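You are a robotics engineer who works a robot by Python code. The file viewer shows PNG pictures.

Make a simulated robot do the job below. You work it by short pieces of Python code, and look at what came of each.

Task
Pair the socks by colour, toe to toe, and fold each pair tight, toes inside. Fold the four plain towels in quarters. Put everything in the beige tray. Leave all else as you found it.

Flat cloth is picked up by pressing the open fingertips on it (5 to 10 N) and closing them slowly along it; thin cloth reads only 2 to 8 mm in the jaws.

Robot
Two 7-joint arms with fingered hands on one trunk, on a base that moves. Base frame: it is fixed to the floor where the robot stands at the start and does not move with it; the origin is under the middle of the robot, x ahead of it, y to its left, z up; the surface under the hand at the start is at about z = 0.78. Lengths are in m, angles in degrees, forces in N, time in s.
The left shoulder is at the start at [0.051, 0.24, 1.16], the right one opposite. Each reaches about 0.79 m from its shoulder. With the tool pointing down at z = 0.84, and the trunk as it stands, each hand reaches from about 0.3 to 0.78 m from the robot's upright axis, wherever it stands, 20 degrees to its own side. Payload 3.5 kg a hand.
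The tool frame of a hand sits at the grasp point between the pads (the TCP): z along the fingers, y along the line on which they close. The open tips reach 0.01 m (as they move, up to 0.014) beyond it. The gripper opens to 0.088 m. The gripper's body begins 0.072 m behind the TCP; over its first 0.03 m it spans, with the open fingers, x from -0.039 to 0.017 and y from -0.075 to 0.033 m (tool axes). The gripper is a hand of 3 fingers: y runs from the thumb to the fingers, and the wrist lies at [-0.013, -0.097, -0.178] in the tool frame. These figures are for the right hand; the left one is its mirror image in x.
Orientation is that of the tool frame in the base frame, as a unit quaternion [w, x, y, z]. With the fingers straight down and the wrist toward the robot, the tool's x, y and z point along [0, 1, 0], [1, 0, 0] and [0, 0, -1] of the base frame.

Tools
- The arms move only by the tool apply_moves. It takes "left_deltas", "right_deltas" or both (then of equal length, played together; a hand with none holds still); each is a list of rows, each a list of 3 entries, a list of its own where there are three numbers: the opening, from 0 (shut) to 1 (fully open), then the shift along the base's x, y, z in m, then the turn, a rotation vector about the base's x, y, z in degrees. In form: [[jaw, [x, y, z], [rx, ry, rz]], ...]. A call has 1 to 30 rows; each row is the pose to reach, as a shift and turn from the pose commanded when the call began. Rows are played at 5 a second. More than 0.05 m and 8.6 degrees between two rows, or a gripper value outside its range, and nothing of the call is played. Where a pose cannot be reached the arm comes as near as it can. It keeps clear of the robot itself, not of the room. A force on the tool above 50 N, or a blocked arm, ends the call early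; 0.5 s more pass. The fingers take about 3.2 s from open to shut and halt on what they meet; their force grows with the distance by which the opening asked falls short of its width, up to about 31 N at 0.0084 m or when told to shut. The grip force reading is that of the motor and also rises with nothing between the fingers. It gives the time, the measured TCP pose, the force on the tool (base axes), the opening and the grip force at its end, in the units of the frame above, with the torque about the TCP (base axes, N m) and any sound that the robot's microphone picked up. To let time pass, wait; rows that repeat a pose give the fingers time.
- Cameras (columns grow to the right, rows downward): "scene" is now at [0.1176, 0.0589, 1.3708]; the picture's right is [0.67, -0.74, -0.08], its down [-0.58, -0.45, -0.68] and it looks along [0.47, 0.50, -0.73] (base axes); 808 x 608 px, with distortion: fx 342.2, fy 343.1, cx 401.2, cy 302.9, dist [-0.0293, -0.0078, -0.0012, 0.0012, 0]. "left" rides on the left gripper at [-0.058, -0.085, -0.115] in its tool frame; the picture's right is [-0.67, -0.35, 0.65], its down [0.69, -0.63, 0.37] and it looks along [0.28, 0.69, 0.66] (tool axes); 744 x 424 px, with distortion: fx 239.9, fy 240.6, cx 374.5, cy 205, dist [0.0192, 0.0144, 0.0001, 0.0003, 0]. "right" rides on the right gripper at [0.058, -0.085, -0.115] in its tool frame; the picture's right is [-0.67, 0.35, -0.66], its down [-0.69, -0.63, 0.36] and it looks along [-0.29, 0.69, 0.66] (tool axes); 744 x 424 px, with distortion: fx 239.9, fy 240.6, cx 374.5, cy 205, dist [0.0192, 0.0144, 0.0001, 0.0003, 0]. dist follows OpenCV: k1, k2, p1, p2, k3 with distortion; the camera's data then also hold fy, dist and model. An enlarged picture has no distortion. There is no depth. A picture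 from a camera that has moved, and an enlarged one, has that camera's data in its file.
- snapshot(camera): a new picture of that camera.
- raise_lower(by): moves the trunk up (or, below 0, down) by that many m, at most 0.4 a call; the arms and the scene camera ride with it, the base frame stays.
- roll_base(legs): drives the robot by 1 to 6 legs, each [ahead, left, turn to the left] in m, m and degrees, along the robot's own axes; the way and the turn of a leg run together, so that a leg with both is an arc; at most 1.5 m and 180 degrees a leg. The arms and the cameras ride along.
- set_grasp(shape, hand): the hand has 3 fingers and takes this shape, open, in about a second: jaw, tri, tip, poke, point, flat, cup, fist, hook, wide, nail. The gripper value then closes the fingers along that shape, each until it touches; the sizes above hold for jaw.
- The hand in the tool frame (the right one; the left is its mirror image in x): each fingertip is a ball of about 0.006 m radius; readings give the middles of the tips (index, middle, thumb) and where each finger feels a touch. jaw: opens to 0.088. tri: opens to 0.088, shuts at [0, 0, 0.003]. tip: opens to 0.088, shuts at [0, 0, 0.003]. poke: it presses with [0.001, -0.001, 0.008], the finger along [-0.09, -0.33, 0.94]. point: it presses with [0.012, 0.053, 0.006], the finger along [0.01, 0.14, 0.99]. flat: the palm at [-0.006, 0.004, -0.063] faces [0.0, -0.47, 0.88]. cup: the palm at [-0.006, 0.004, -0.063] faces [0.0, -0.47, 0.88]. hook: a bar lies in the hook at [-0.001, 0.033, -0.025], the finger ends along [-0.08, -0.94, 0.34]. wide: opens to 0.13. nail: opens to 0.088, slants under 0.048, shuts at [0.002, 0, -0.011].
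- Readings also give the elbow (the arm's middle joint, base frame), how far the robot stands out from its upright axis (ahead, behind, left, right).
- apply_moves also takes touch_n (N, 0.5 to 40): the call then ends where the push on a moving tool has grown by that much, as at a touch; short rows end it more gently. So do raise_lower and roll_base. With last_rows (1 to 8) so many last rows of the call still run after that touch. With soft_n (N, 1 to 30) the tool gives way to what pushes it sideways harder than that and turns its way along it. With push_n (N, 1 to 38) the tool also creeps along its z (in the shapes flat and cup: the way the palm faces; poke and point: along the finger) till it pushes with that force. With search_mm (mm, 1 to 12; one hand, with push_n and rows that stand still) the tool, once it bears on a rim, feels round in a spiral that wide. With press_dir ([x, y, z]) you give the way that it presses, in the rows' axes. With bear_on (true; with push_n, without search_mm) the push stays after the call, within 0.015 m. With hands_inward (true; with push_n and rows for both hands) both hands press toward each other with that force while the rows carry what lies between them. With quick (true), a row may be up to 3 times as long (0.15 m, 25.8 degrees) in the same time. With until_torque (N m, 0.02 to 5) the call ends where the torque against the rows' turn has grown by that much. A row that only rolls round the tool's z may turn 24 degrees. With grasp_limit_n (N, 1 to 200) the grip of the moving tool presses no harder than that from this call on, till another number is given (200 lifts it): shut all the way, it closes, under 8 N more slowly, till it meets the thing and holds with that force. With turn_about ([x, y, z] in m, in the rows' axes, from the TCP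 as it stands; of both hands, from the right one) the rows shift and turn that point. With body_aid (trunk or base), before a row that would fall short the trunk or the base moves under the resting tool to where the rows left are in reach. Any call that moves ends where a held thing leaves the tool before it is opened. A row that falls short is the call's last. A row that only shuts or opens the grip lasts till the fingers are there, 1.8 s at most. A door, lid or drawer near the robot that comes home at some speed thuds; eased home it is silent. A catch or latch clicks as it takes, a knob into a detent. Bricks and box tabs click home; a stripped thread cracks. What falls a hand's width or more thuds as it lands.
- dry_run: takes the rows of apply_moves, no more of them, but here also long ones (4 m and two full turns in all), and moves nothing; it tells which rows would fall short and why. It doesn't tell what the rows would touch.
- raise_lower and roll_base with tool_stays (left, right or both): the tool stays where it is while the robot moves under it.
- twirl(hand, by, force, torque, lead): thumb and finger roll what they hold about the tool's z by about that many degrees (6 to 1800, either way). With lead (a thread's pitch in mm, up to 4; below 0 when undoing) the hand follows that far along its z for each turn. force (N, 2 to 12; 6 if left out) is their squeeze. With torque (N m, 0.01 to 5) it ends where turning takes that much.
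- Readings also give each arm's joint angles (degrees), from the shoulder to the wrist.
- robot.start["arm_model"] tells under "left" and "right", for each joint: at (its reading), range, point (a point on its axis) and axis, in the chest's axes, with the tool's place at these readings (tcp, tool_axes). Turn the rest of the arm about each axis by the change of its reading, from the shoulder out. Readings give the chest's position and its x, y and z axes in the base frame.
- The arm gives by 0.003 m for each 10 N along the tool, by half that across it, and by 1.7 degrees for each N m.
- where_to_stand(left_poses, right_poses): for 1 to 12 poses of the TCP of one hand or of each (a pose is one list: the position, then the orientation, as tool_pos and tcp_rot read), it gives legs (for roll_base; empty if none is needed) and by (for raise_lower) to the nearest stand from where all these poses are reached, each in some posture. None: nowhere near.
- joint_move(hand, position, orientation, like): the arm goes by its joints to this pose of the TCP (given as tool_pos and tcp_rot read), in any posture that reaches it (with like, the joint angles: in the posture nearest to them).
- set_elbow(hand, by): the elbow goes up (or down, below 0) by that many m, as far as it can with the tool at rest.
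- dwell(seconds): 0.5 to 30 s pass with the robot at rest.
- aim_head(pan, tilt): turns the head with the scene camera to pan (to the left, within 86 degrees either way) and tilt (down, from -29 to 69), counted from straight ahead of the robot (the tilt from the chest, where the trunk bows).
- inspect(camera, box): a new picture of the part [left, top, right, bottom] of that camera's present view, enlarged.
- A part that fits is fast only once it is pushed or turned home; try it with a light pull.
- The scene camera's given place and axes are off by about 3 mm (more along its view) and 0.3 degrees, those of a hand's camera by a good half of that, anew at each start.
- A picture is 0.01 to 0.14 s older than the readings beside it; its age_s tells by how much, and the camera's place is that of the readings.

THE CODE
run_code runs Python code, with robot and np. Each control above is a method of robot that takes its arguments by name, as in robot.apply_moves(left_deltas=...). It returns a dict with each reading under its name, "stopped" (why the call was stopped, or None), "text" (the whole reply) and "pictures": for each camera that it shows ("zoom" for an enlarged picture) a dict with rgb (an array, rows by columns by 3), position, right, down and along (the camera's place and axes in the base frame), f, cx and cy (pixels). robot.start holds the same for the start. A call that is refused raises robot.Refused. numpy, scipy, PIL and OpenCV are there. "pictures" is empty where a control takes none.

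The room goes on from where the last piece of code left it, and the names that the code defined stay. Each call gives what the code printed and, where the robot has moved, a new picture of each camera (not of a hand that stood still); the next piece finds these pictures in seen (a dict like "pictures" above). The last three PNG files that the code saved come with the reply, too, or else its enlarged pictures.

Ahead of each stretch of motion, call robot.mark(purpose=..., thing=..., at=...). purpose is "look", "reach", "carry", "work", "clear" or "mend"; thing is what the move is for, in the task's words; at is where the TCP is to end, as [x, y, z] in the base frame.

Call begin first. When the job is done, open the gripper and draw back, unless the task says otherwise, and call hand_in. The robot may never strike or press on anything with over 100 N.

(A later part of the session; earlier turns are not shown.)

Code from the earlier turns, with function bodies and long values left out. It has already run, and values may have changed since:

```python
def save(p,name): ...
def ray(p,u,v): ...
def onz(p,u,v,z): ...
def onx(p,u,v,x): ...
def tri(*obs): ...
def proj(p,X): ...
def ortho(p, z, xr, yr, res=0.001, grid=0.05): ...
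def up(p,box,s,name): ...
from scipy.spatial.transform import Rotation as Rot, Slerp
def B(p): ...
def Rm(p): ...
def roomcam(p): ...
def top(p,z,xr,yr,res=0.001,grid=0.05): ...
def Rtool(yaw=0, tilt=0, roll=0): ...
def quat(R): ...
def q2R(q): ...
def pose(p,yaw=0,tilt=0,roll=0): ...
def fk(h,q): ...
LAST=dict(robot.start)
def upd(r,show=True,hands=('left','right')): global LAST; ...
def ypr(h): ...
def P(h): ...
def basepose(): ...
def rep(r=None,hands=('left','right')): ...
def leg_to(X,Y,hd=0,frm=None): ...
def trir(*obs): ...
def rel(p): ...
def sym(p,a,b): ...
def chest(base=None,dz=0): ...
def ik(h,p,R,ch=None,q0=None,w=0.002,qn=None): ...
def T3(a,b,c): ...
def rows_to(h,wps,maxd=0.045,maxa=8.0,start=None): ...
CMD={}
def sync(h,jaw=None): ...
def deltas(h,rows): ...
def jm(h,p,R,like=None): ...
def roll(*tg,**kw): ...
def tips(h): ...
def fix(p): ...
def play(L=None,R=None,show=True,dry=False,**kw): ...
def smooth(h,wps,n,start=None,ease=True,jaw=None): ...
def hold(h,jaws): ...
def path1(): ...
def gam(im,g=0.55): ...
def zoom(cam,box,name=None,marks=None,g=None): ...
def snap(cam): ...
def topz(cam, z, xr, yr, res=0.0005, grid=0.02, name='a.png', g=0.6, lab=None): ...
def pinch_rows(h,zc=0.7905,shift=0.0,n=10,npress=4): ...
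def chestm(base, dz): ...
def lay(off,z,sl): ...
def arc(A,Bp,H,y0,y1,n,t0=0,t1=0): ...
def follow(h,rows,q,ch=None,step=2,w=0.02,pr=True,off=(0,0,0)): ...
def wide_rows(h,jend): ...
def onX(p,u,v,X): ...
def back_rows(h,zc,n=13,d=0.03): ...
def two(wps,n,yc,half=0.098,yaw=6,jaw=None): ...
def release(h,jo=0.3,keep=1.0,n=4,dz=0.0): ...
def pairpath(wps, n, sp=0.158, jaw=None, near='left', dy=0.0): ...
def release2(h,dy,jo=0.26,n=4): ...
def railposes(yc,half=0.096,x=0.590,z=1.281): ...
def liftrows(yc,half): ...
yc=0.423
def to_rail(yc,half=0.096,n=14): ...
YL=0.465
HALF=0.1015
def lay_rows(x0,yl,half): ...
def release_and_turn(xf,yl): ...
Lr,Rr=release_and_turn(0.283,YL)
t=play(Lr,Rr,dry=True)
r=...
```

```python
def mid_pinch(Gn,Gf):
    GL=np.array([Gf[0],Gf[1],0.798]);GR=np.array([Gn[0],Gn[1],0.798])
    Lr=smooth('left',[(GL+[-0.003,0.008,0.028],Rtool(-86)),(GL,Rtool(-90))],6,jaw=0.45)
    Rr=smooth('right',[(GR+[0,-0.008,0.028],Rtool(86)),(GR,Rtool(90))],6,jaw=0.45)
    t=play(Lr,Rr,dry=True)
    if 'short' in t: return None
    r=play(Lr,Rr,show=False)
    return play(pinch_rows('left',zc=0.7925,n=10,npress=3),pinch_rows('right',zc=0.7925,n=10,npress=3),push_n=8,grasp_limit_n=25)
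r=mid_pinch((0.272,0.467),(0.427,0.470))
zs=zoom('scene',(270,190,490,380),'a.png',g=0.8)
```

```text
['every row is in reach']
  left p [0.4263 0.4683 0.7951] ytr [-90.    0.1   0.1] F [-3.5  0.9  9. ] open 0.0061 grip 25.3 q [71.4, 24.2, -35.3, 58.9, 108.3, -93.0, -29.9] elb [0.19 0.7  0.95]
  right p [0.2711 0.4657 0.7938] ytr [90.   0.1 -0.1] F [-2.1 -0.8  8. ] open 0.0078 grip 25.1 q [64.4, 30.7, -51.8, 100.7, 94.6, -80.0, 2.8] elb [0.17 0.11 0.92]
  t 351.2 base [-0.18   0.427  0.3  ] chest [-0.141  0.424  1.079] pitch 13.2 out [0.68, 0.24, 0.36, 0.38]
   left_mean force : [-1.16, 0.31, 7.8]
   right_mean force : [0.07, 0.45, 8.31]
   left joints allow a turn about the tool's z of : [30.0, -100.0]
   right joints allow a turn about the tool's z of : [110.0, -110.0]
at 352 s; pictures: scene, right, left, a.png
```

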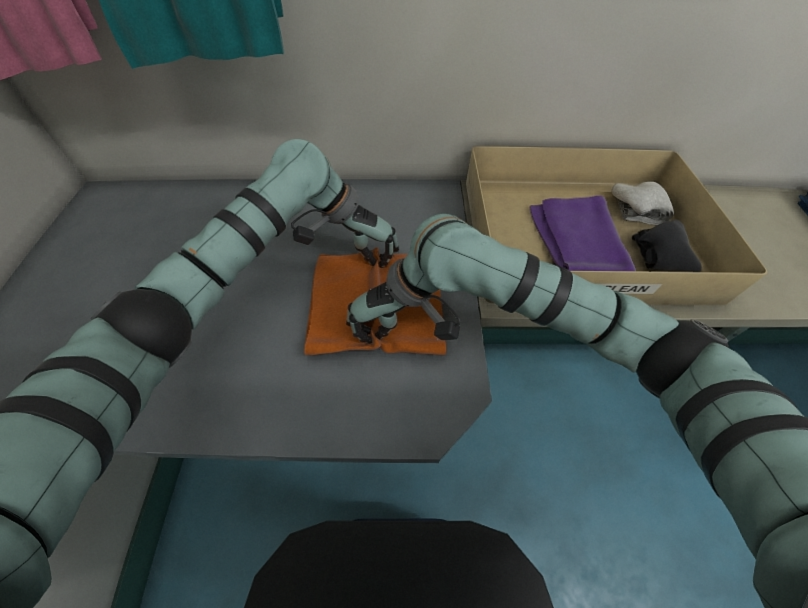

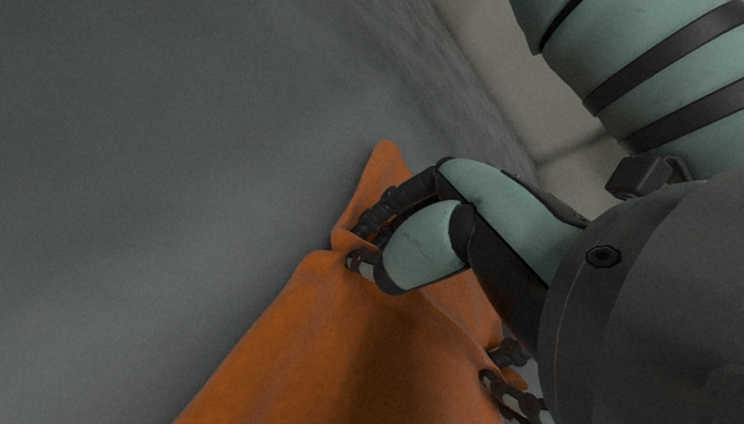

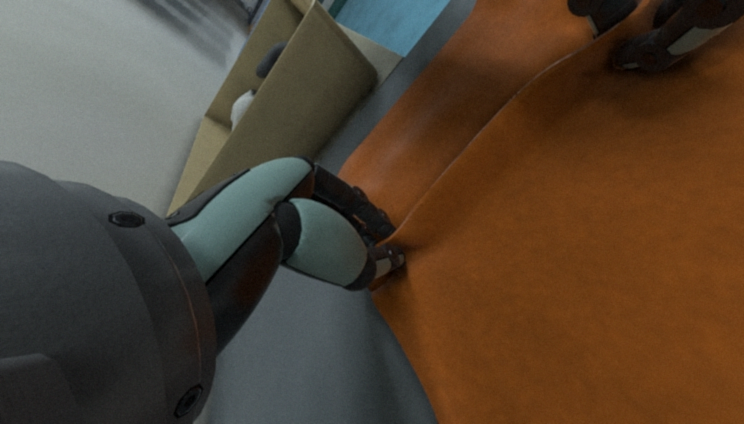

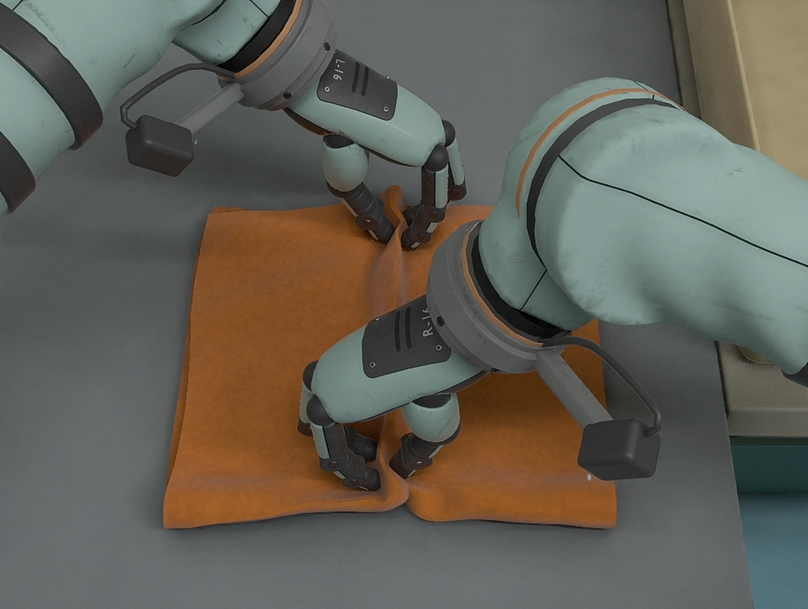

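```python
robot.mark(purpose='carry',thing='orange towel',at=list(B([0.42,0.145,0.812])))
Lr,Rr=pairpath([(0.271,0.467,0.86,0,0),(0.268,0.47,0.93,0,0),(0.262,0.475,0.975,0,0)],9,sp=0.156,near='right')
t=play(Lr,Rr,dry=True)
r=play(Lr,Rr)
for bb in ((-0.18,0.18,0),):
    print(ik('left',P('left'),Rtool(-90),chest(bb),LAST['left_joint angles'],0.01),ik('right',P('right'),Rtool(90),chest(bb),LAST['right_joint angles'],0.01))
```

```text
['every row is in reach']
  left p [0.419  0.4758 0.9724] ytr [-90.   -0.1   0.1] F [ 1.1 -0.6 -0.4] open 0.0023 grip 25.7 q [86.5, 33.5, -35.0, 67.5, 126.2, -108.3, -8.4] elb [0.21 0.73 1.04]
  right p [0.2632 0.4746 0.9717] ytr [89.9 -0.1  0.4] F [-0.1 -0.1 -0.5] open 0.0046 grip 24.7 q [87.0, 36.2, -47.4, 105.0, 116.7, -90.7, 20.8] elb [0.21 0.12 1.04]
  t 353.9 base [-0.179  0.427  0.3  ] chest [-0.138  0.424  1.079] pitch 13.3 out [0.67, 0.24, 0.38, 0.37]
   left joints allow a turn about the tool's z of : [40.0, -100.0]
   right joints allow a turn about the tool's z of : [150.0, -60.0]
(array([  77.7,   56.5,  -27.8,   58.4,  147.5, -127.9,  -23.5]), np.float64(0.0), np.float64(0.0), array([0.16, 0.59, 1.05])) (array([109.9,  -8.1, -51.9,  45.8, 107.4, -80.1,   5.6]), np.float64(0.0), np.float64(0.0), array([0.17, 0.12, 1.09]))
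at 354 s; pictures: scene, right, left
```

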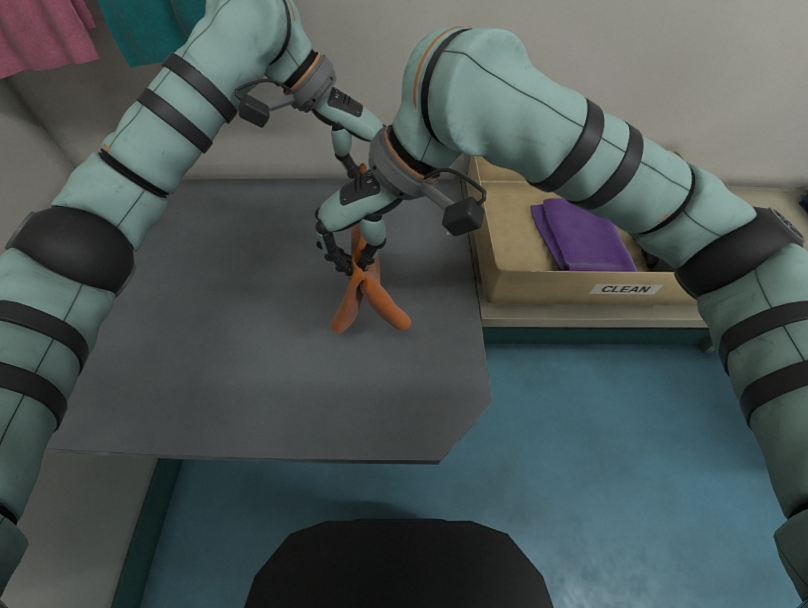

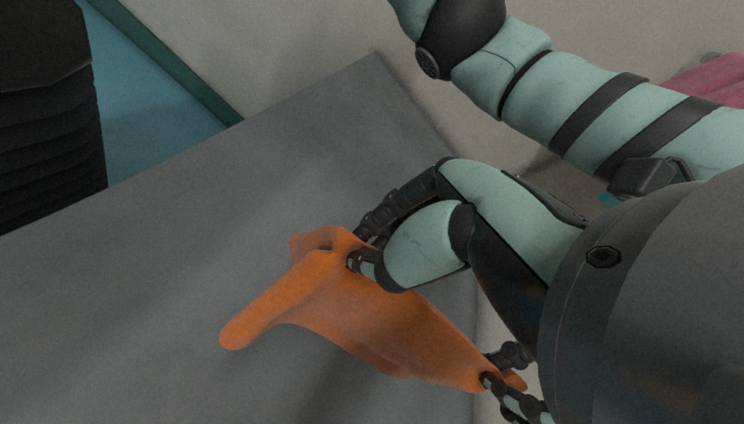

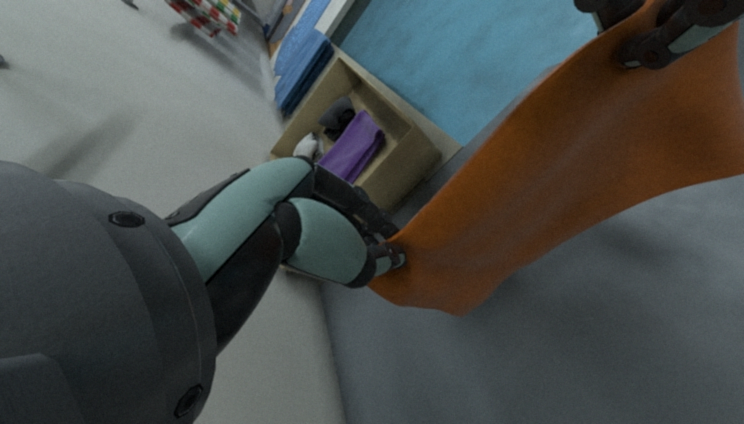

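```python
b=basepose()
for rel_y,z in((0.30,0.95),(0.30,0.925),(0.33,0.94)):
    Lr,Rr=pairpath([(0.262,b[1]+rel_y,z,0,0)],8,sp=0.156,near='right')
    t=play(Lr,Rr,dry=True)
s=snap('scene');rr=snap('right')
print('right leaf',trir((s,407,325),(rr,226,342)),'left leaf',trir((s,336,329),(rr,295,245)))
```

```text
["right hand would fall short: row 8 (row 8: the arm would meet the robot's body; short by 0.011 m and 0.0 degrees; no clear posture reaches the last pose from here; it does with the base 0.0 m ahead and 0.1 to the left; with body_aid the robot looks for a place from which the rows are in reach)"]
["right hand would fall short: row 8 (row 8: the arm would meet the robot's body; short by 0.008 m and 0.0 degrees; no clear posture reaches the last pose from here; it does with the base 0.071 m ahead and 0.071 to the left; with body_aid the robot looks for a place from which the rows are in reach)"]
["right hand would fall short: row 7, 8 (row 7: the arm would meet the robot's body; short by 0.024 m and 0.0 degrees; no clear posture reaches the last pose from here; it does with the base 0.071 m ahead and 0.071 to the left and the trunk moved by -0.15; with body_aid the robot looks for a place from which the rows are in reach)"]
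right leaf (array([0.2514, 0.4143, 0.8688]), [0.0018, 0.0018]) left leaf (array([0.252 , 0.5124, 0.8524]), [0.0034, 0.0034])
at 356 s; pictures: scene
```

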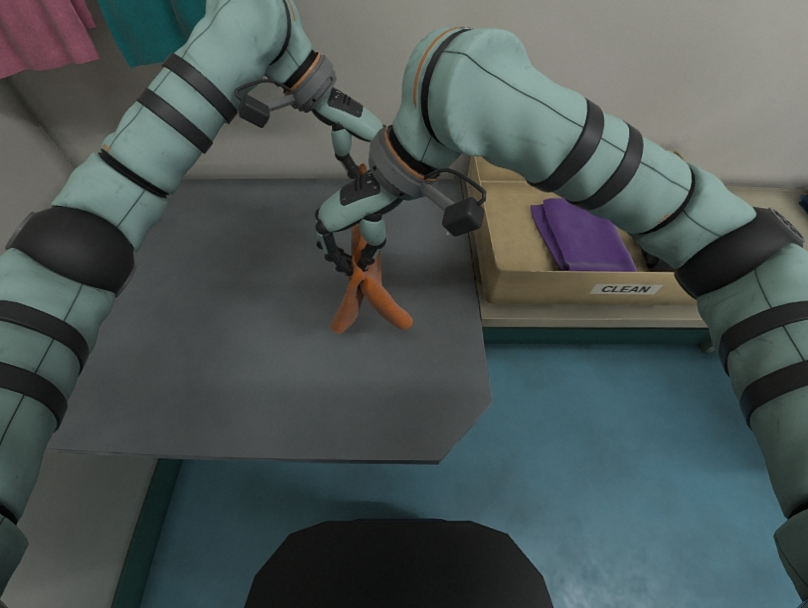

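```python
Lr,Rr=pairpath([(0.268,0.475,0.975,18,22)],4,sp=0.156,near='right')
r=play(Lr,Rr,show=False)
r=roll((-0.179,0.19,0),tool_stays='both')
if not r['stopped']:
    b=basepose();print(P('right')[1]-b[1])
    r=roll((-0.16,0.07,0),(-0.03,0.07,0))
```

```text
left p [0.4252 0.4717 0.9719] ytr [-90.7 -18.2  -0.2] F [-1.2 -2.8 -2.1] open 0.0 grip 25.0 q [85.2, 55.8, -40.0, 64.1, 139.7, -129.7, -15.9] elb [0.17 0.58 1.08]
  right p [0.2696 0.4721 0.9714] ytr [89.5 21.8  0.1] F [-0.7 -1.2 -1. ] open 0.0043 grip 24.9 q [89.4, 0.0, -45.0, 71.5, 90.8, -64.6, 3.4] elb [0.19 0.06 1.01]
  t 364.3 base [-0.177  0.183 -0.1  ] chest [-0.137  0.185  1.079] pitch 13.3 out [0.67, 0.24, 0.48, 0.31]
0.28939019679205374
  left p [0.5714 0.358  0.9724] ytr [-90.5 -18.2  -0.1] F [ 0.6 -0.1  1.7] open 0.0 grip 25.1 q [85.2, 55.8, -40.0, 64.2, 139.7, -129.7, -15.8] elb [0.32 0.47 1.08]
  right p [0.4157 0.3583 0.9717] ytr [89.6 21.8  0.1] F [-0.3  0.3 -0.4] open 0.0043 grip 25.1 q [89.4, 0.1, -45.0, 71.6, 90.7, -64.6, 3.6] elb [ 0.34 -0.06  1.01]
  t 367.5 base [-0.034  0.071 -0.1  ] chest [0.01  0.071 1.079] pitch 13.3 out [0.67, 0.26, 0.47, 0.31]
at 368 s; pictures: scene, right, left
```

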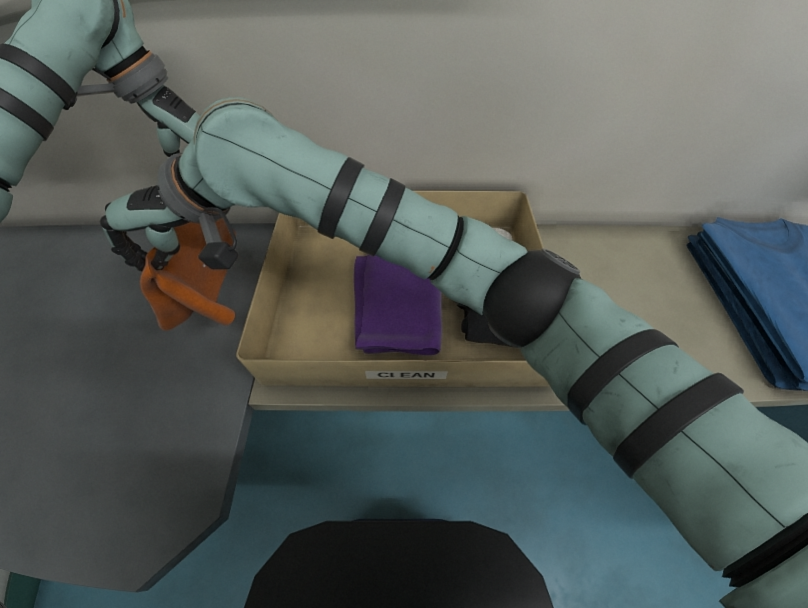

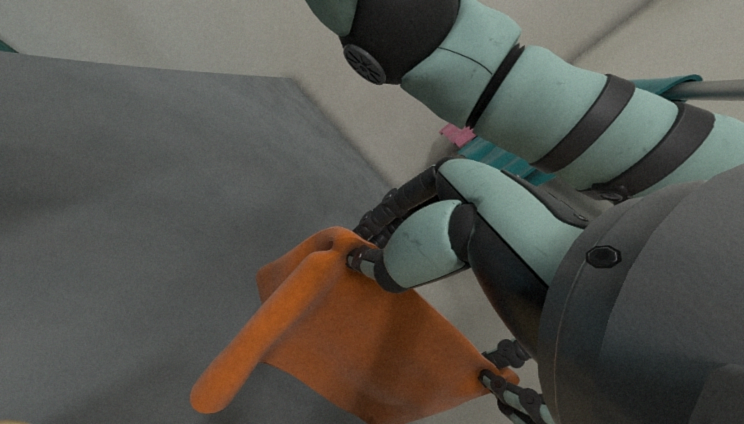

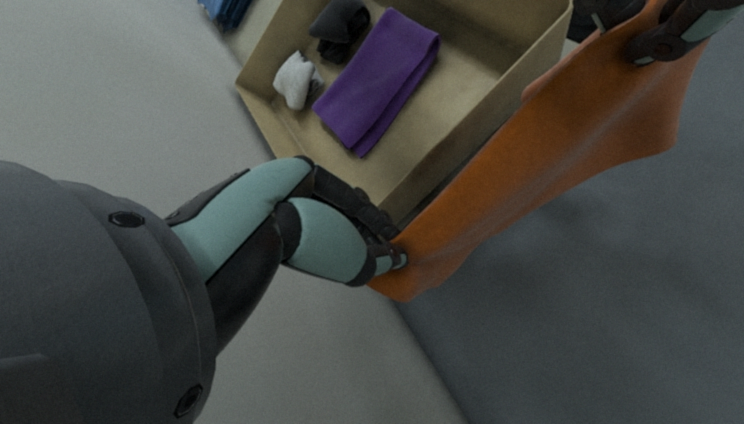

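```python
print(basepose())
for h in ['left','right']: print(h,P(h),CMD[h][0],CMD[h][2])
s=snap('scene')
from PIL import Image
Image.fromarray(s['rgb']).save('s.png')
Image.fromarray(snap('left')['rgb']).save('l.png')
Image.fromarray(snap('right')['rgb']).save('r.png')
```

```text
[-0.03351009  0.07095523 -0.1       ]
left [0.57136402 0.3579781  0.9724    ] [0.57136402 0.3579781  0.9724    ] 0.0
right [0.41573465 0.35826359 0.9717    ] [0.41573465 0.35826359 0.9717    ] 0.0
at 369 s; pictures: s.png, l.png, r.png
```

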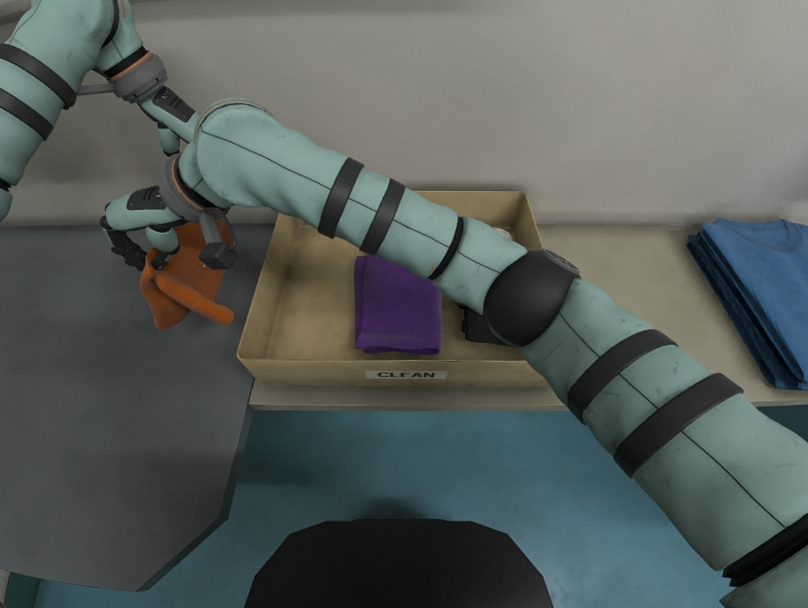

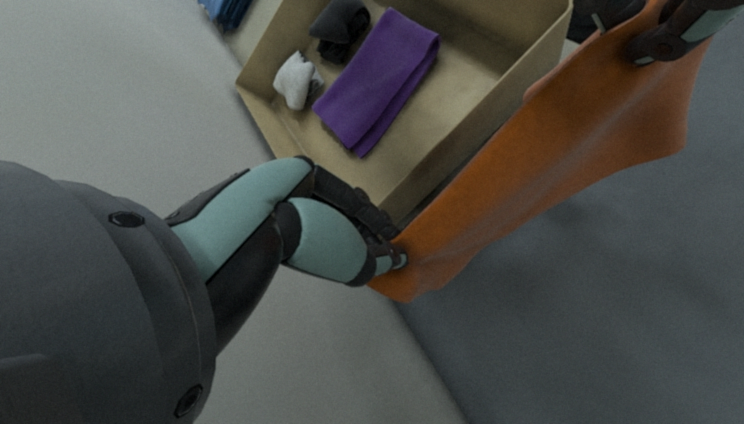

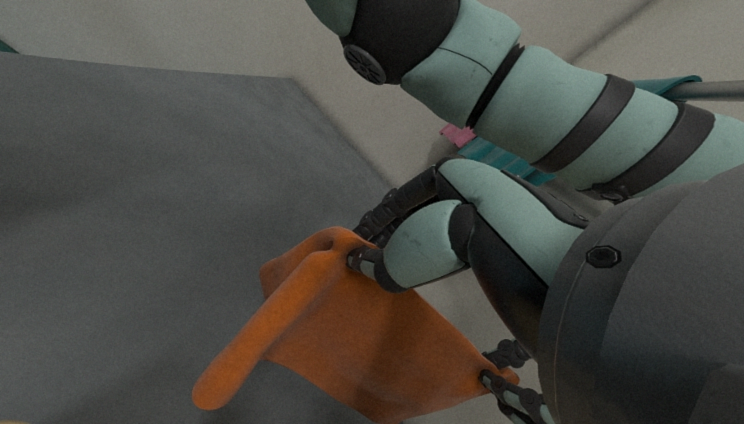

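```python
robot.mark(purpose='carry',thing='orange towel',at=list(B([0.42,0.145,0.822])))
Lr,Rr=pairpath([(0.416,0.340,0.937,18,22),(0.418,0.285,0.915,18,22),(0.42,0.225,0.888,15,18),(0.42,0.178,0.852,11,12),(0.42,0.145,0.824,6,6)],16,sp=0.156,near='right')
t=play(Lr,Rr,dry=True)
if 'short' not in t:
    r=play(Lr,Rr)
    topz('scene',0.80,(0.33,0.70),(-0.17,0.30),res=0.0006)
```

```text
['every row is in reach']
  left p [0.5755 0.144  0.8242] ytr [-89.8  -6.2   0.2] F [ 0.2 -0.   2.6] open 0.0 grip 25.2 q [74.3, 30.1, -38.6, 64.1, 111.5, -98.8, -22.3] elb [0.34 0.37 0.97]
  right p [0.4201 0.1438 0.8248] ytr [90.   5.7  0.1] F [-0.7  0.2 -1. ] open 0.0041 grip 24.8 q [69.3, 29.8, -53.8, 100.0, 95.9, -72.7, 2.6] elb [ 0.33 -0.23  0.94]
  t 373.2 base [-0.034  0.071 -0.1  ] chest [0.01  0.069 1.079] pitch 13.3 out [0.68, 0.26, 0.38, 0.37]
   left joints allow a turn about the tool's z of : [30.0, -100.0]
   right joints allow a turn about the tool's z of : [110.0, -100.0]
at 373 s; pictures: scene, right, left, a.png
```

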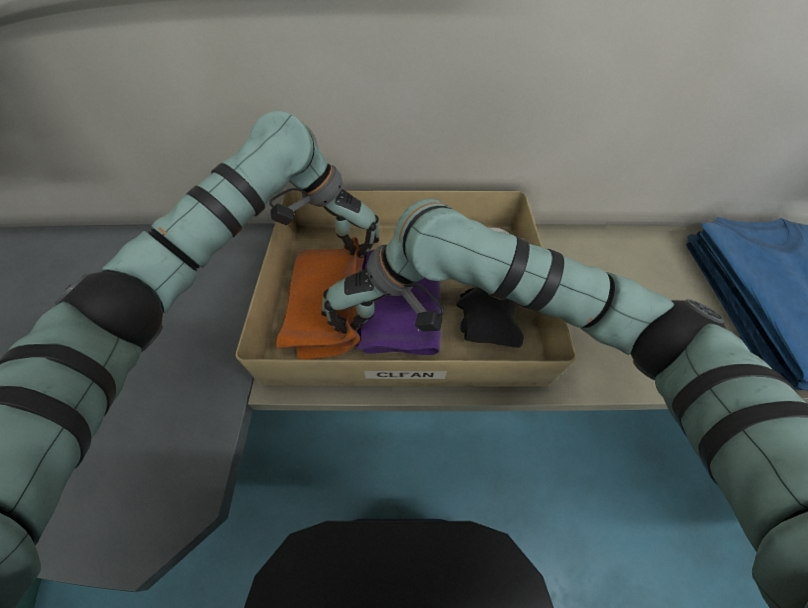

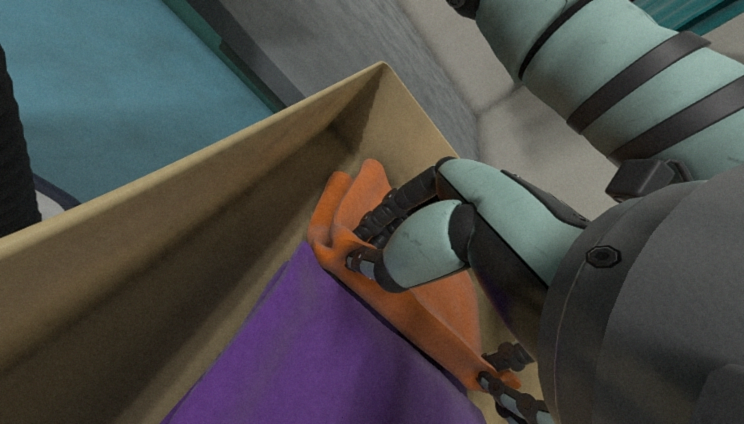

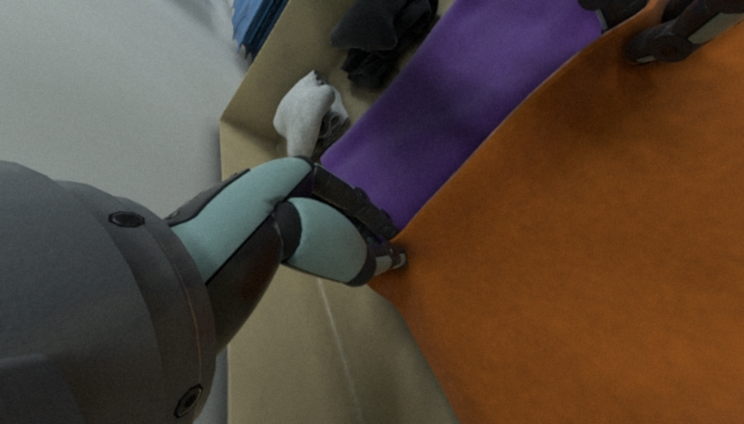

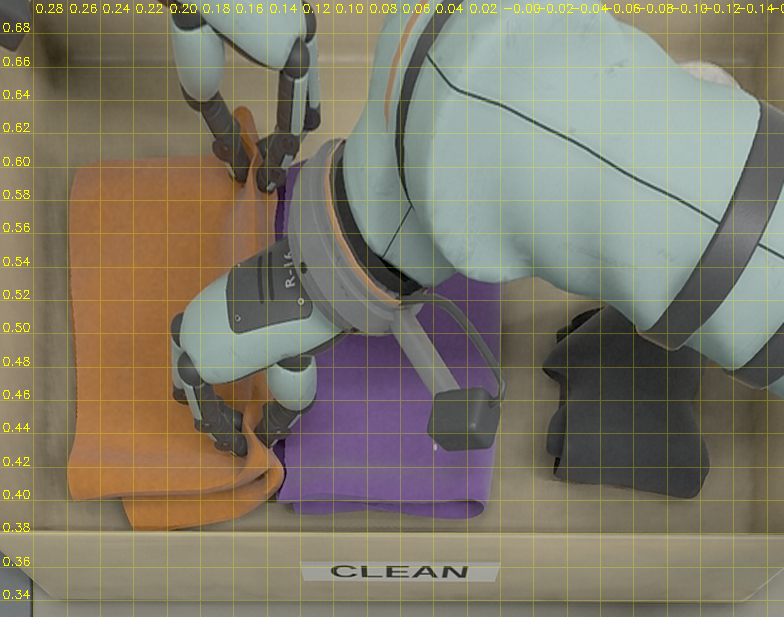

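```python
z=zoom('right',(260,120,540,420),'a.png',g=0.7)
z=zoom('scene',(250,220,400,380),'b.png',g=0.7)
z=zoom('left',(300,100,744,424),'c.png',g=0.7)
```

```text
at 373 s; pictures: a.png, b.png, c.png
```

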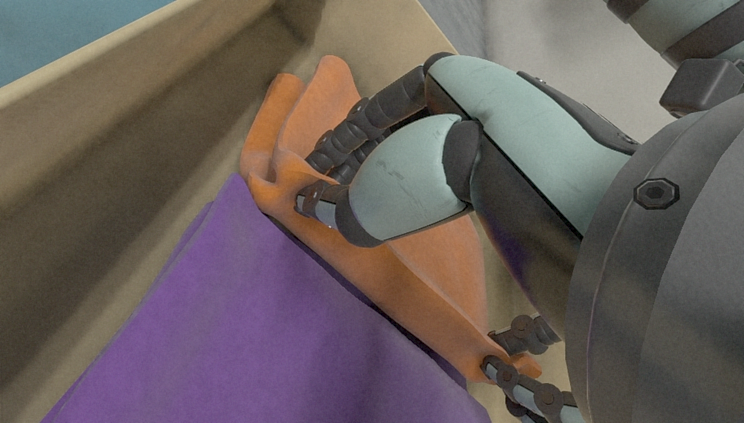

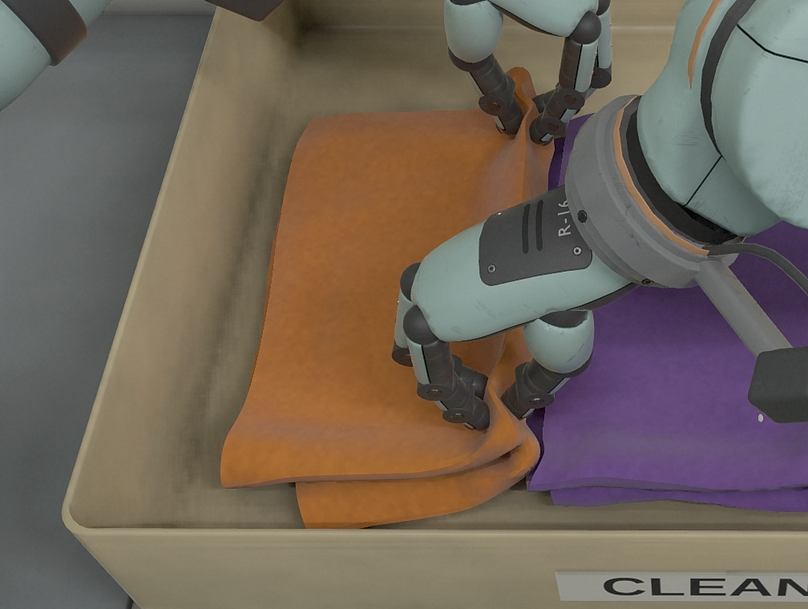

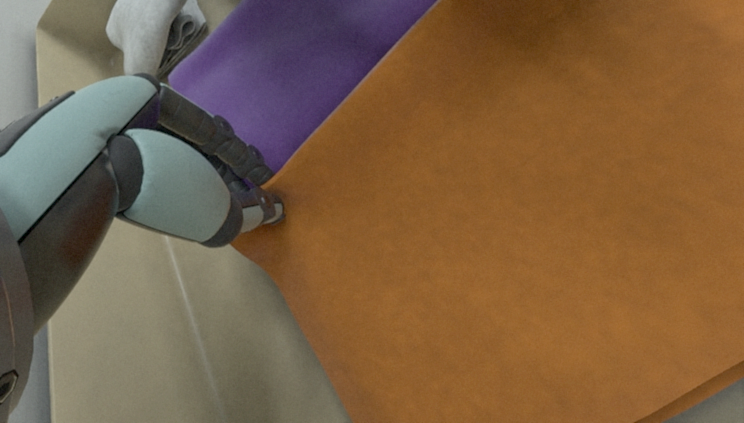

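```python
robot.mark(purpose='carry',thing='orange towel',at=list(B([0.42,0.137,0.815])))
Lr,Rr=pairpath([(0.42,0.137,0.815,10,8)],3,sp=0.156,near='right')
r=play(Lr,Rr,show=False)
robot.mark(purpose='clear',thing='orange towel',at=list(B([0.42,0.122,0.87])))
Lr=release2('left',-0.011);Rr=release2('right',-0.011)
Lr+=smooth('left',[(Lr[-1][1]+[0,-0.004,0.05],None)],4,start=(Lr[-1][1],Lr[-1][2],0.26))
Rr+=smooth('right',[(Rr[-1][1]+[0,-0.004,0.05],None)],4,start=(Rr[-1][1],Rr[-1][2],0.26))
r=play(Lr,Rr)
z=zoom('scene',(250,200,420,380),'b.png',g=0.7)
```

```text
left p [0.5762 0.1207 0.8655] ytr [-89.9  -9.9  -0. ] F [ 1.9 -2.1 -0.5] open 0.0226 grip 0.0 q [81.3, 28.3, -41.2, 62.6, 113.7, -103.8, -14.8] elb [0.36 0.35 1.  ]
  right p [0.4205 0.1199 0.8659] ytr [89.9  7.8 -0.3] F [-0.6  0.2 -0.7] open 0.0226 grip 0.0 q [70.9, 35.7, -50.7, 105.4, 101.3, -73.6, 4.0] elb [ 0.33 -0.26  0.96]
  t 376.9 base [-0.034  0.071 -0.1  ] chest [0.01  0.069 1.079] pitch 13.3 out [0.68, 0.26, 0.36, 0.4]
   left joints allow a turn about the tool's z of : [30.0, -100.0]
   right joints allow a turn about the tool's z of : [110.0, -100.0]
at 377 s; pictures: scene, right, left, b.png
```

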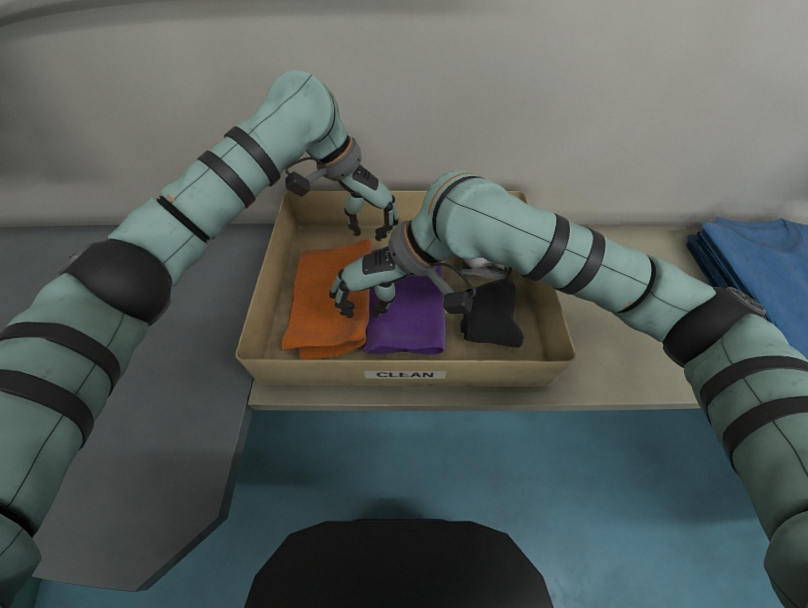

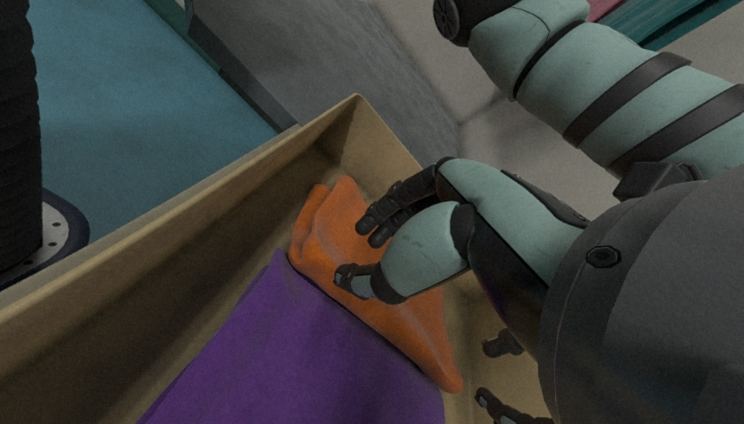

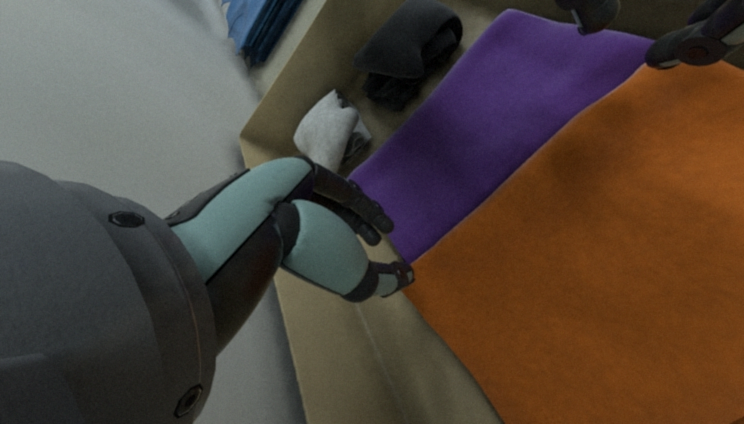

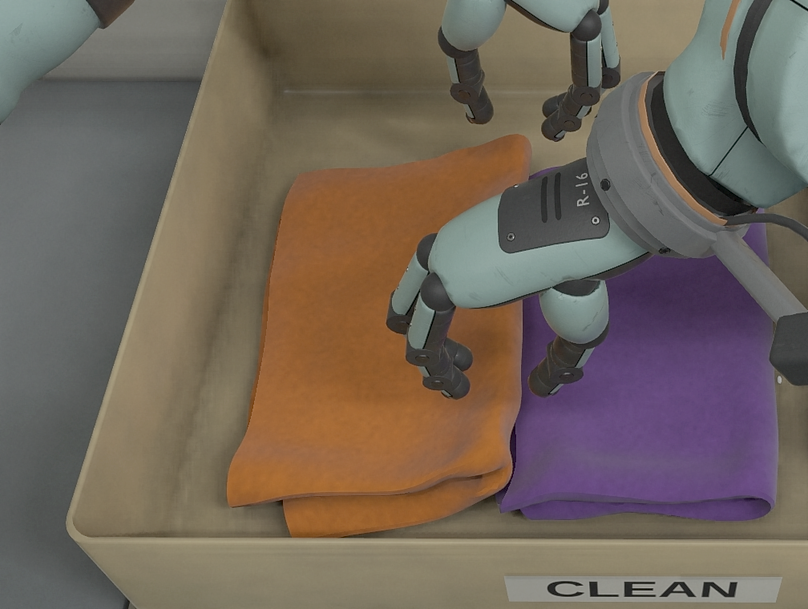

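```python
robot.mark(purpose='clear',thing='orange towel',at=list(B([0.49,-0.08,1.01])))
pl,pr=CMD['left'][0],CMD['right'][0]
Lr=smooth('left',[(pl+[-0.005,0.012,0.06],Rtool(-82,-5)),([0.49,0.21,1.01],Rtool(-42,12))],10,jaw=0.48)
Rr=smooth('right',[(pr+[0.0,-0.025,0.06],Rtool(82,8)),([0.49,-0.07,1.01],Rtool(38,12))],10,jaw=0.48)
t=play(Lr,Rr,dry=True)
if 'short' not in t:
    r=play(Lr,Rr)
    topz('scene',0.80,(0.33,0.70),(-0.17,0.30),res=0.0006)
```

```text
['every row is in reach']
  left p [0.4893 0.2086 1.0102] ytr [-42.1  11.8   0.4] F [ 1.7 -1.7  0.7] open 0.0412 grip 0.1 q [66.7, 64.1, -25.8, 120.3, 98.7, -85.3, 47.3] elb [0.27 0.53 1.04]
  right p [ 0.4912 -0.0717  1.0104] ytr [38.1 12.2 -0. ] F [-1.6 -0.6 -1.1] open 0.0409 grip 0.1 q [72.8, 71.2, -35.8, 121.8, 95.5, -76.6, 51.8] elb [ 0.26 -0.4   1.07]
  t 379.5 base [-0.034  0.071 -0.1  ] chest [0.009 0.069 1.079] pitch 13.3 out [0.57, 0.26, 0.53, 0.54]
   left joints allow a turn about the tool's z of : [90.0, -90.0]
   right joints allow a turn about the tool's z of : [80.0, -100.0]
at 380 s; pictures: scene, right, left, a.png
```

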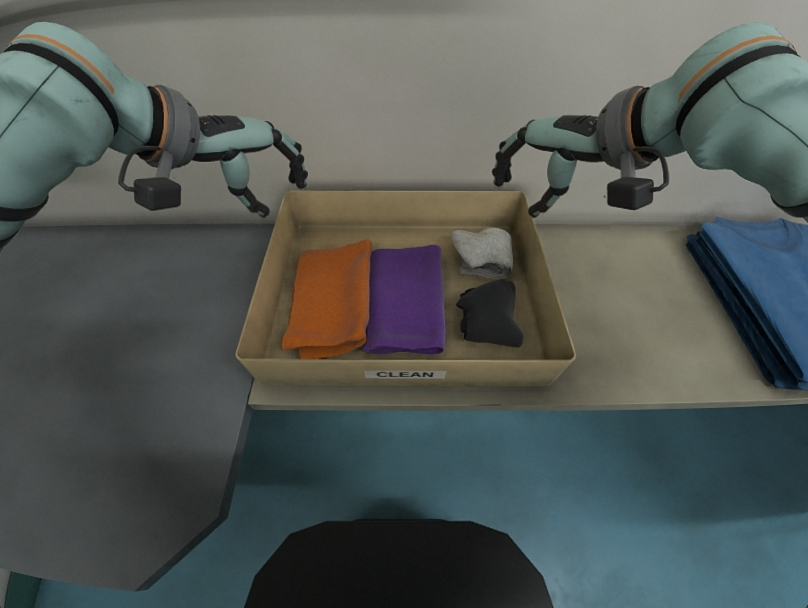

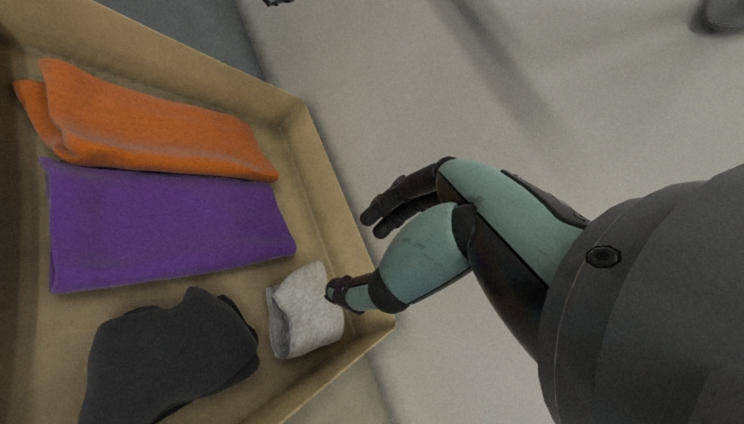

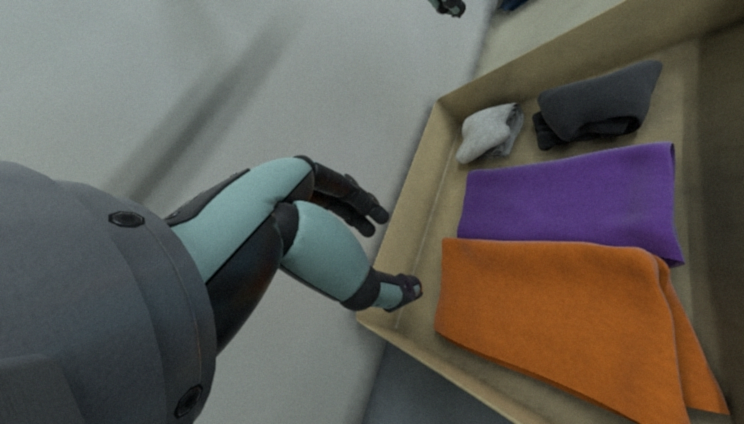

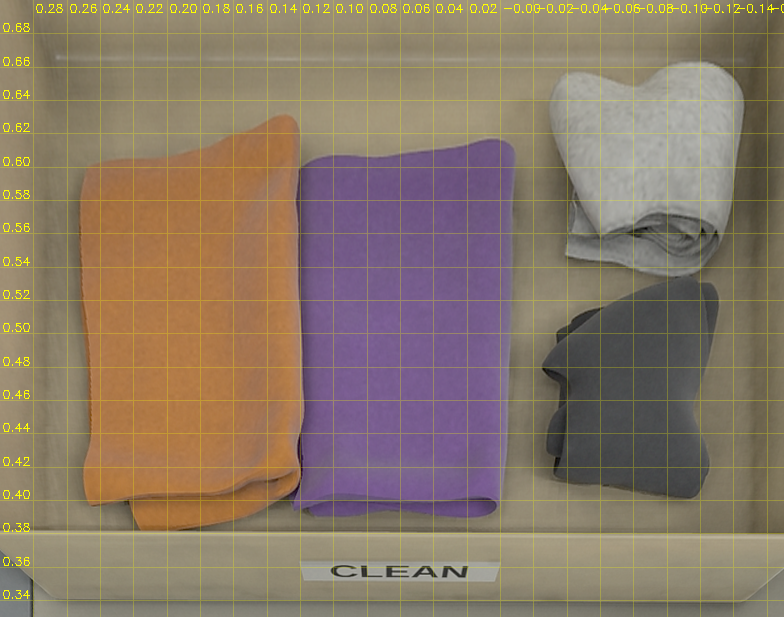

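```python
qL=np.array(LAST['left_joint angles']);qR=np.array(LAST['right_joint angles'])
def simrail(base,yc,pr=True):
    ch=chest(base)
    b=basepose();Rz=Rot.from_euler('z',base[2]-b[2],degrees=True).as_matrix()
    sv=dict(CMD)
    for h in ['left','right']:
        p,R,j=CMD[h];CMD[h]=(Rz@(p-np.array([b[0],b[1],0]))+np.array([base[0],base[1],0]),Rz@R,j)
    Lr,Rr=to_rail(yc)
    for h,x in(('left',Lr),('right',Rr)): CMD[h]=(x[-1][1]-[0.03,0,0],x[-1][2],0)
    L2,R2=two([(0.52,1.345,79,yc),(0.49,1.405,66,yc),(0.465,1.44,56,yc)],12,yc,half=0.1015)
    CMD.update(sv)
    for h,x,q in(('left',Lr+L2,qL),('right',Rr+R2,qR)):
        w,o=follow(h,x,q,ch,step=3,pr=False)
        print(base,yc,h,'worst',w,'angle',max(a[2] for a in o),'elbowY',[float(a[3][1]) for a in o])
for base,yc in [((-0.178,0.707,0),0.707),((-0.178,0.60,0),0.707),((-0.178,0.55,0),0.707),((-0.178,0.68,0),0.99),((-0.16,0.68,15),0.99),((-0.16,0.75,20),0.99)]:
    simrail(base,yc)
print(chest())
```

```text
(-0.178, 0.707, 0) 0.707 left worst 0 angle 0.0 elbowY [1.16, 1.15, 1.11, 1.06, 0.99, 0.97, 0.95, 0.99, 0.98, 0.96, 0.94, 0.94]
(-0.178, 0.707, 0) 0.707 right worst 0 angle 0.0 elbowY [0.24, 0.25, 0.28, 0.33, 0.38, 0.4, 0.42, 0.38, 0.39, 0.41, 0.43, 0.43]
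(-0.178, 0.6, 0) 0.707 left worst 0 angle 0.0 elbowY [1.06, 1.05, 1.03, 0.99, 0.92, 0.9, 0.88, 0.92, 0.92, 0.91, 0.89, 0.89]
(-0.178, 0.6, 0) 0.707 right worst 0 angle 0.0 elbowY [0.13, 0.16, 0.21, 0.27, 0.34, 0.36, 0.38, 0.35, 0.36, 0.38, 0.4, 0.4]
(-0.178, 0.55, 0) 0.707 left worst 0 angle 0.0 elbowY [1.01, 1.01, 0.99, 0.95, 0.9, 0.88, 0.87, 0.9, 0.91, 0.9, 0.88, 0.88]
(-0.178, 0.55, 0) 0.707 right worst 0 angle 0.0 elbowY [0.08, 0.12, 0.18, 0.25, 0.32, 0.35, 0.38, 0.34, 0.35, 0.37, 0.39, 0.39]
(-0.178, 0.68, 0) 0.99 left worst 0 angle 0.0 elbowY [1.14, 1.16, 1.15, 1.13, 1.12, 1.12, 1.11, 1.14, 1.14, 1.13, 1.11, 1.11]
(-0.178, 0.68, 0) 0.99 right worst 0.0477 angle 7.0 elbowY [0.22, 0.28, 0.37, 0.47, 0.64, 0.64, 0.63, 0.65, 0.65, 0.64, 0.64, 0.64]
(-0.16, 0.68, 15) 0.99 left worst 0.0001 angle 0.0 elbowY [1.2, 1.19, 1.17, 1.13, 1.08, 1.04, 1.02, 1.01, 1.02, 1.02, 1.03, 1.03]
(-0.16, 0.68, 15) 0.99 right worst 0 angle 0.0 elbowY [0.31, 0.35, 0.43, 0.49, 0.57, 0.6, 0.62, 0.59, 0.61, 0.63, 0.65, 0.65]
(-0.16, 0.75, 20) 0.99 left worst 0 angle 0.0 elbowY [1.28, 1.26, 1.23, 1.18, 1.14, 1.13, 1.11, 1.14, 1.15, 1.14, 1.13, 1.13]
(-0.16, 0.75, 20) 0.99 right worst 0 angle 0.0 elbowY [0.41, 0.43, 0.49, 0.53, 0.58, 0.59, 0.6, 0.59, 0.61, 0.64, 0.66, 0.66]
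(array([0.00910592, 0.06900183, 1.0791    ]), array([[ 9.73293390e-01, -1.04972313e-03,  2.29436234e-01],
       [ 1.08526308e-03,  1.00002350e+00,  1.56970833e-04],
       [-2.29400000e-01,  1.00000000e-04,  9.73300000e-01]]))
at 380 s; pictures: none, as the robot has not moved
```

```python
def simall(base,yc,yl,x0=0.503):
    ch=chest(base)
    b=basepose();Rz=Rot.from_euler('z',base[2]-b[2],degrees=True).as_matrix()
    sv=dict(CMD)
    for h in ['left','right']:
        p,R,j=CMD[h];CMD[h]=(Rz@(p-np.array([b[0],b[1],0]))+np.array([base[0],base[1],0]),Rz@R,j)
    segs=[]
    def add(n,LR):
        segs.append((n,LR))
        for h,x in zip(('left','right'),LR): CMD[h]=(x[-1][1],x[-1][2],x[-1][0])
    add('rail',to_rail(yc))
    add('lift',two([(0.52,1.345,79,yc),(0.49,1.405,66,yc),(0.465,1.44,56,yc)],12,yc,half=0.1015))
    add('down',two([(0.44,1.37,48,yc+(yl-yc)*.2),(0.45,1.19,32,yc+(yl-yc)*.6),(0.49,1.05,23,yl),(0.505,1.005,20,yl)],15,yl,half=0.1015))
    add('lay',lay_rows(x0,yl,0.1015))
    add('turn',release_and_turn(0.283,yl))
    add('pinch',(smooth('left',[([0.426,yl,0.795],Rtool(-90))],6),smooth('right',[([0.272,yl,0.795],Rtool(90))],6)))
    add('up',pairpath([(0.272,yl,0.86,0,0),(0.272,yl,0.93,0,0),(0.272,base[1]+0.29,0.975,18,22)],9,sp=0.156,near='right'))
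    CMD.update(sv)
    q={'left':qL,'right':qR}
    for n,LR in segs:
        s=n
        for h,x in zip(('left','right'),LR):
            w,o=follow(h,x,q[h],ch,step=3,pr=False);q[h]=o[-1][0]
            s+=f' | {h} {w} {max(a[2] for a in o)} elbYmax {max(float(a[3][1]) for a in o)} elbZmin {min(float(a[3][2]) for a in o)} q {q[h].round(0)}'
        print(s)
simall((-0.178,0.50,0),0.707,0.707);print()
simall((-0.178,0.47,0),0.707,0.707)
```

```text
rail | left 0 0.0 elbYmax 0.97 elbZmin 0.96 q [74. 38.  2. 71. 19. -8. 18.] | right 0.0001 0.0 elbYmax 0.41 elbZmin 1.04 q [117.   1. -64.  19. -35. -50. 133.]
lift | left 0 0.0 elbYmax 0.89 elbZmin 1.01 q [108.  54.  -5.  70.  66. -86.  33.] | right 0 0.0 elbYmax 0.4 elbZmin 1.14 q [141.   9. -37.  29.  37. -73.  64.]
down | left 0 0.0 elbYmax 0.94 elbZmin 0.98 q [ 60.  51.  -8.  91.  69. -87.  43.] | right 0 0.0 elbYmax 0.38 elbZmin 1.04 q [ 95.   7. -41.  61.  43. -94.  81.]
lay | left 0 0.0 elbYmax 0.97 elbZmin 0.88 q [  7.  50.   2. 132.  57. -82.  51.] | right 0 0.0 elbYmax 0.34 elbZmin 0.85 q [  56.    1.  -55.  102.   37. -126.  107.]
turn | left 0 0.0 elbYmax 0.99 elbZmin 0.88 q [  50.   48.   -9.   87.  109. -101.   -5.] | right 0 0.0 elbYmax 0.33 elbZmin 0.85 q [ 68.   4. -42.  94.  67. -99.  45.]
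pinch | left 0 0.0 elbYmax 0.91 elbZmin 0.93 q [  60.   35.  -15.   62.  114. -113.  -35.] | right 0 0.0 elbYmax 0.36 elbZmin 0.91 q [ 69.  -5. -43.  70.  78. -87.   1.]
up | left 0 0.0 elbYmax 0.89 elbZmin 0.94 q [  82.   52.  -30.   62.  138. -138.  -12.] | right 0 0.0 elbYmax 0.4 elbZmin 0.92 q [ 83. -10. -30.  68.  82. -78.   1.]

rail | left 0 0.0 elbYmax 0.94 elbZmin 0.96 q [74. 44. -1. 68. 28. -4. 13.] | right 0.0121 1.7 elbYmax 0.41 elbZmin 1.04 q [121.  -4. -78.  11. -24. -48. 137.]
lift | left 0 0.0 elbYmax 0.88 elbZmin 1.01 q [108.  59.  -8.  67.  70. -82.  30.] | right 0.0053 1.2 elbYmax 0.41 elbZmin 1.15 q [149.   2. -50.  11.  46. -61.  62.]
down | left 0 0.0 elbYmax 0.94 elbZmin 0.99 q [ 59.  57. -10.  89.  72. -81.  40.] | right 0.0001 0.0 elbYmax 0.4 elbZmin 1.09 q [104.   7. -57.  53.  54. -86.  87.]
lay | left 0 0.0 elbYmax 0.96 elbZmin 0.9 q [  4.  56.   4. 129.  59. -74.  48.] | right 0 0.0 elbYmax 0.33 elbZmin 0.92 q [  73.    5.  -68.   96.   53. -123.  126.]
turn | left 0 0.0 elbYmax 0.98 elbZmin 0.9 q [ 49.  52. -10.  84. 113. -99. -10.] | right 0 0.0 elbYmax 0.3 elbZmin 0.91 q [ 80.   9. -56.  88.  71. -84.  50.]
pinch | left 0 0.0 elbYmax 0.9 elbZmin 0.94 q [  60.   38.  -17.   60.  118. -113.  -38.] | right 0 0.0 elbYmax 0.35 elbZmin 0.95 q [ 79.  -4. -54.  62.  85. -74.  -0.]
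up | left 0 0.0 elbYmax 0.86 elbZmin 0.95 q [  83.   53.  -32.   62.  138. -136.  -13.] | right 0 0.0 elbYmax 0.35 elbZmin 0.96 q [ 88.  -4. -40.  69.  89. -68.   2.]
at 380 s; pictures: none, as the robot has not moved
```

```python
robot.mark(purpose='reach',thing='teal towel',at=list(B([0.59,0.707,1.281])))
r=roll((-0.175,0.075,0),(-0.175,0.555,0))
r=robot.aim_head(pan=15,tilt=15);upd(r,False)
print(LAST['head pan, tilt'])
```

```text
left p [0.3379 0.6992 1.0102] ytr [-40.9  11.9   0.3] F [ 0.4  0.6 -0.2] open 0.0412 grip 0.1 q [66.5, 64.0, -25.7, 120.1, 98.7, -85.0, 47.0] elb [0.11 1.01 1.03]
  right p [0.3444 0.4189 1.0099] ytr [39.2 12.1 -0. ] F [-0.3 -0.2 -0.6] open 0.0409 grip 0.1 q [72.7, 71.2, -35.8, 121.8, 95.5, -76.6, 51.8] elb [0.12 0.09 1.07]
  t 383.4 base [-0.18  0.55  1.3 ] chest [-0.14   0.55   1.079] pitch 13.2 out [0.57, 0.25, 0.53, 0.54]
[15.0, 15.0]
at 385 s; pictures: scene, right, left
```

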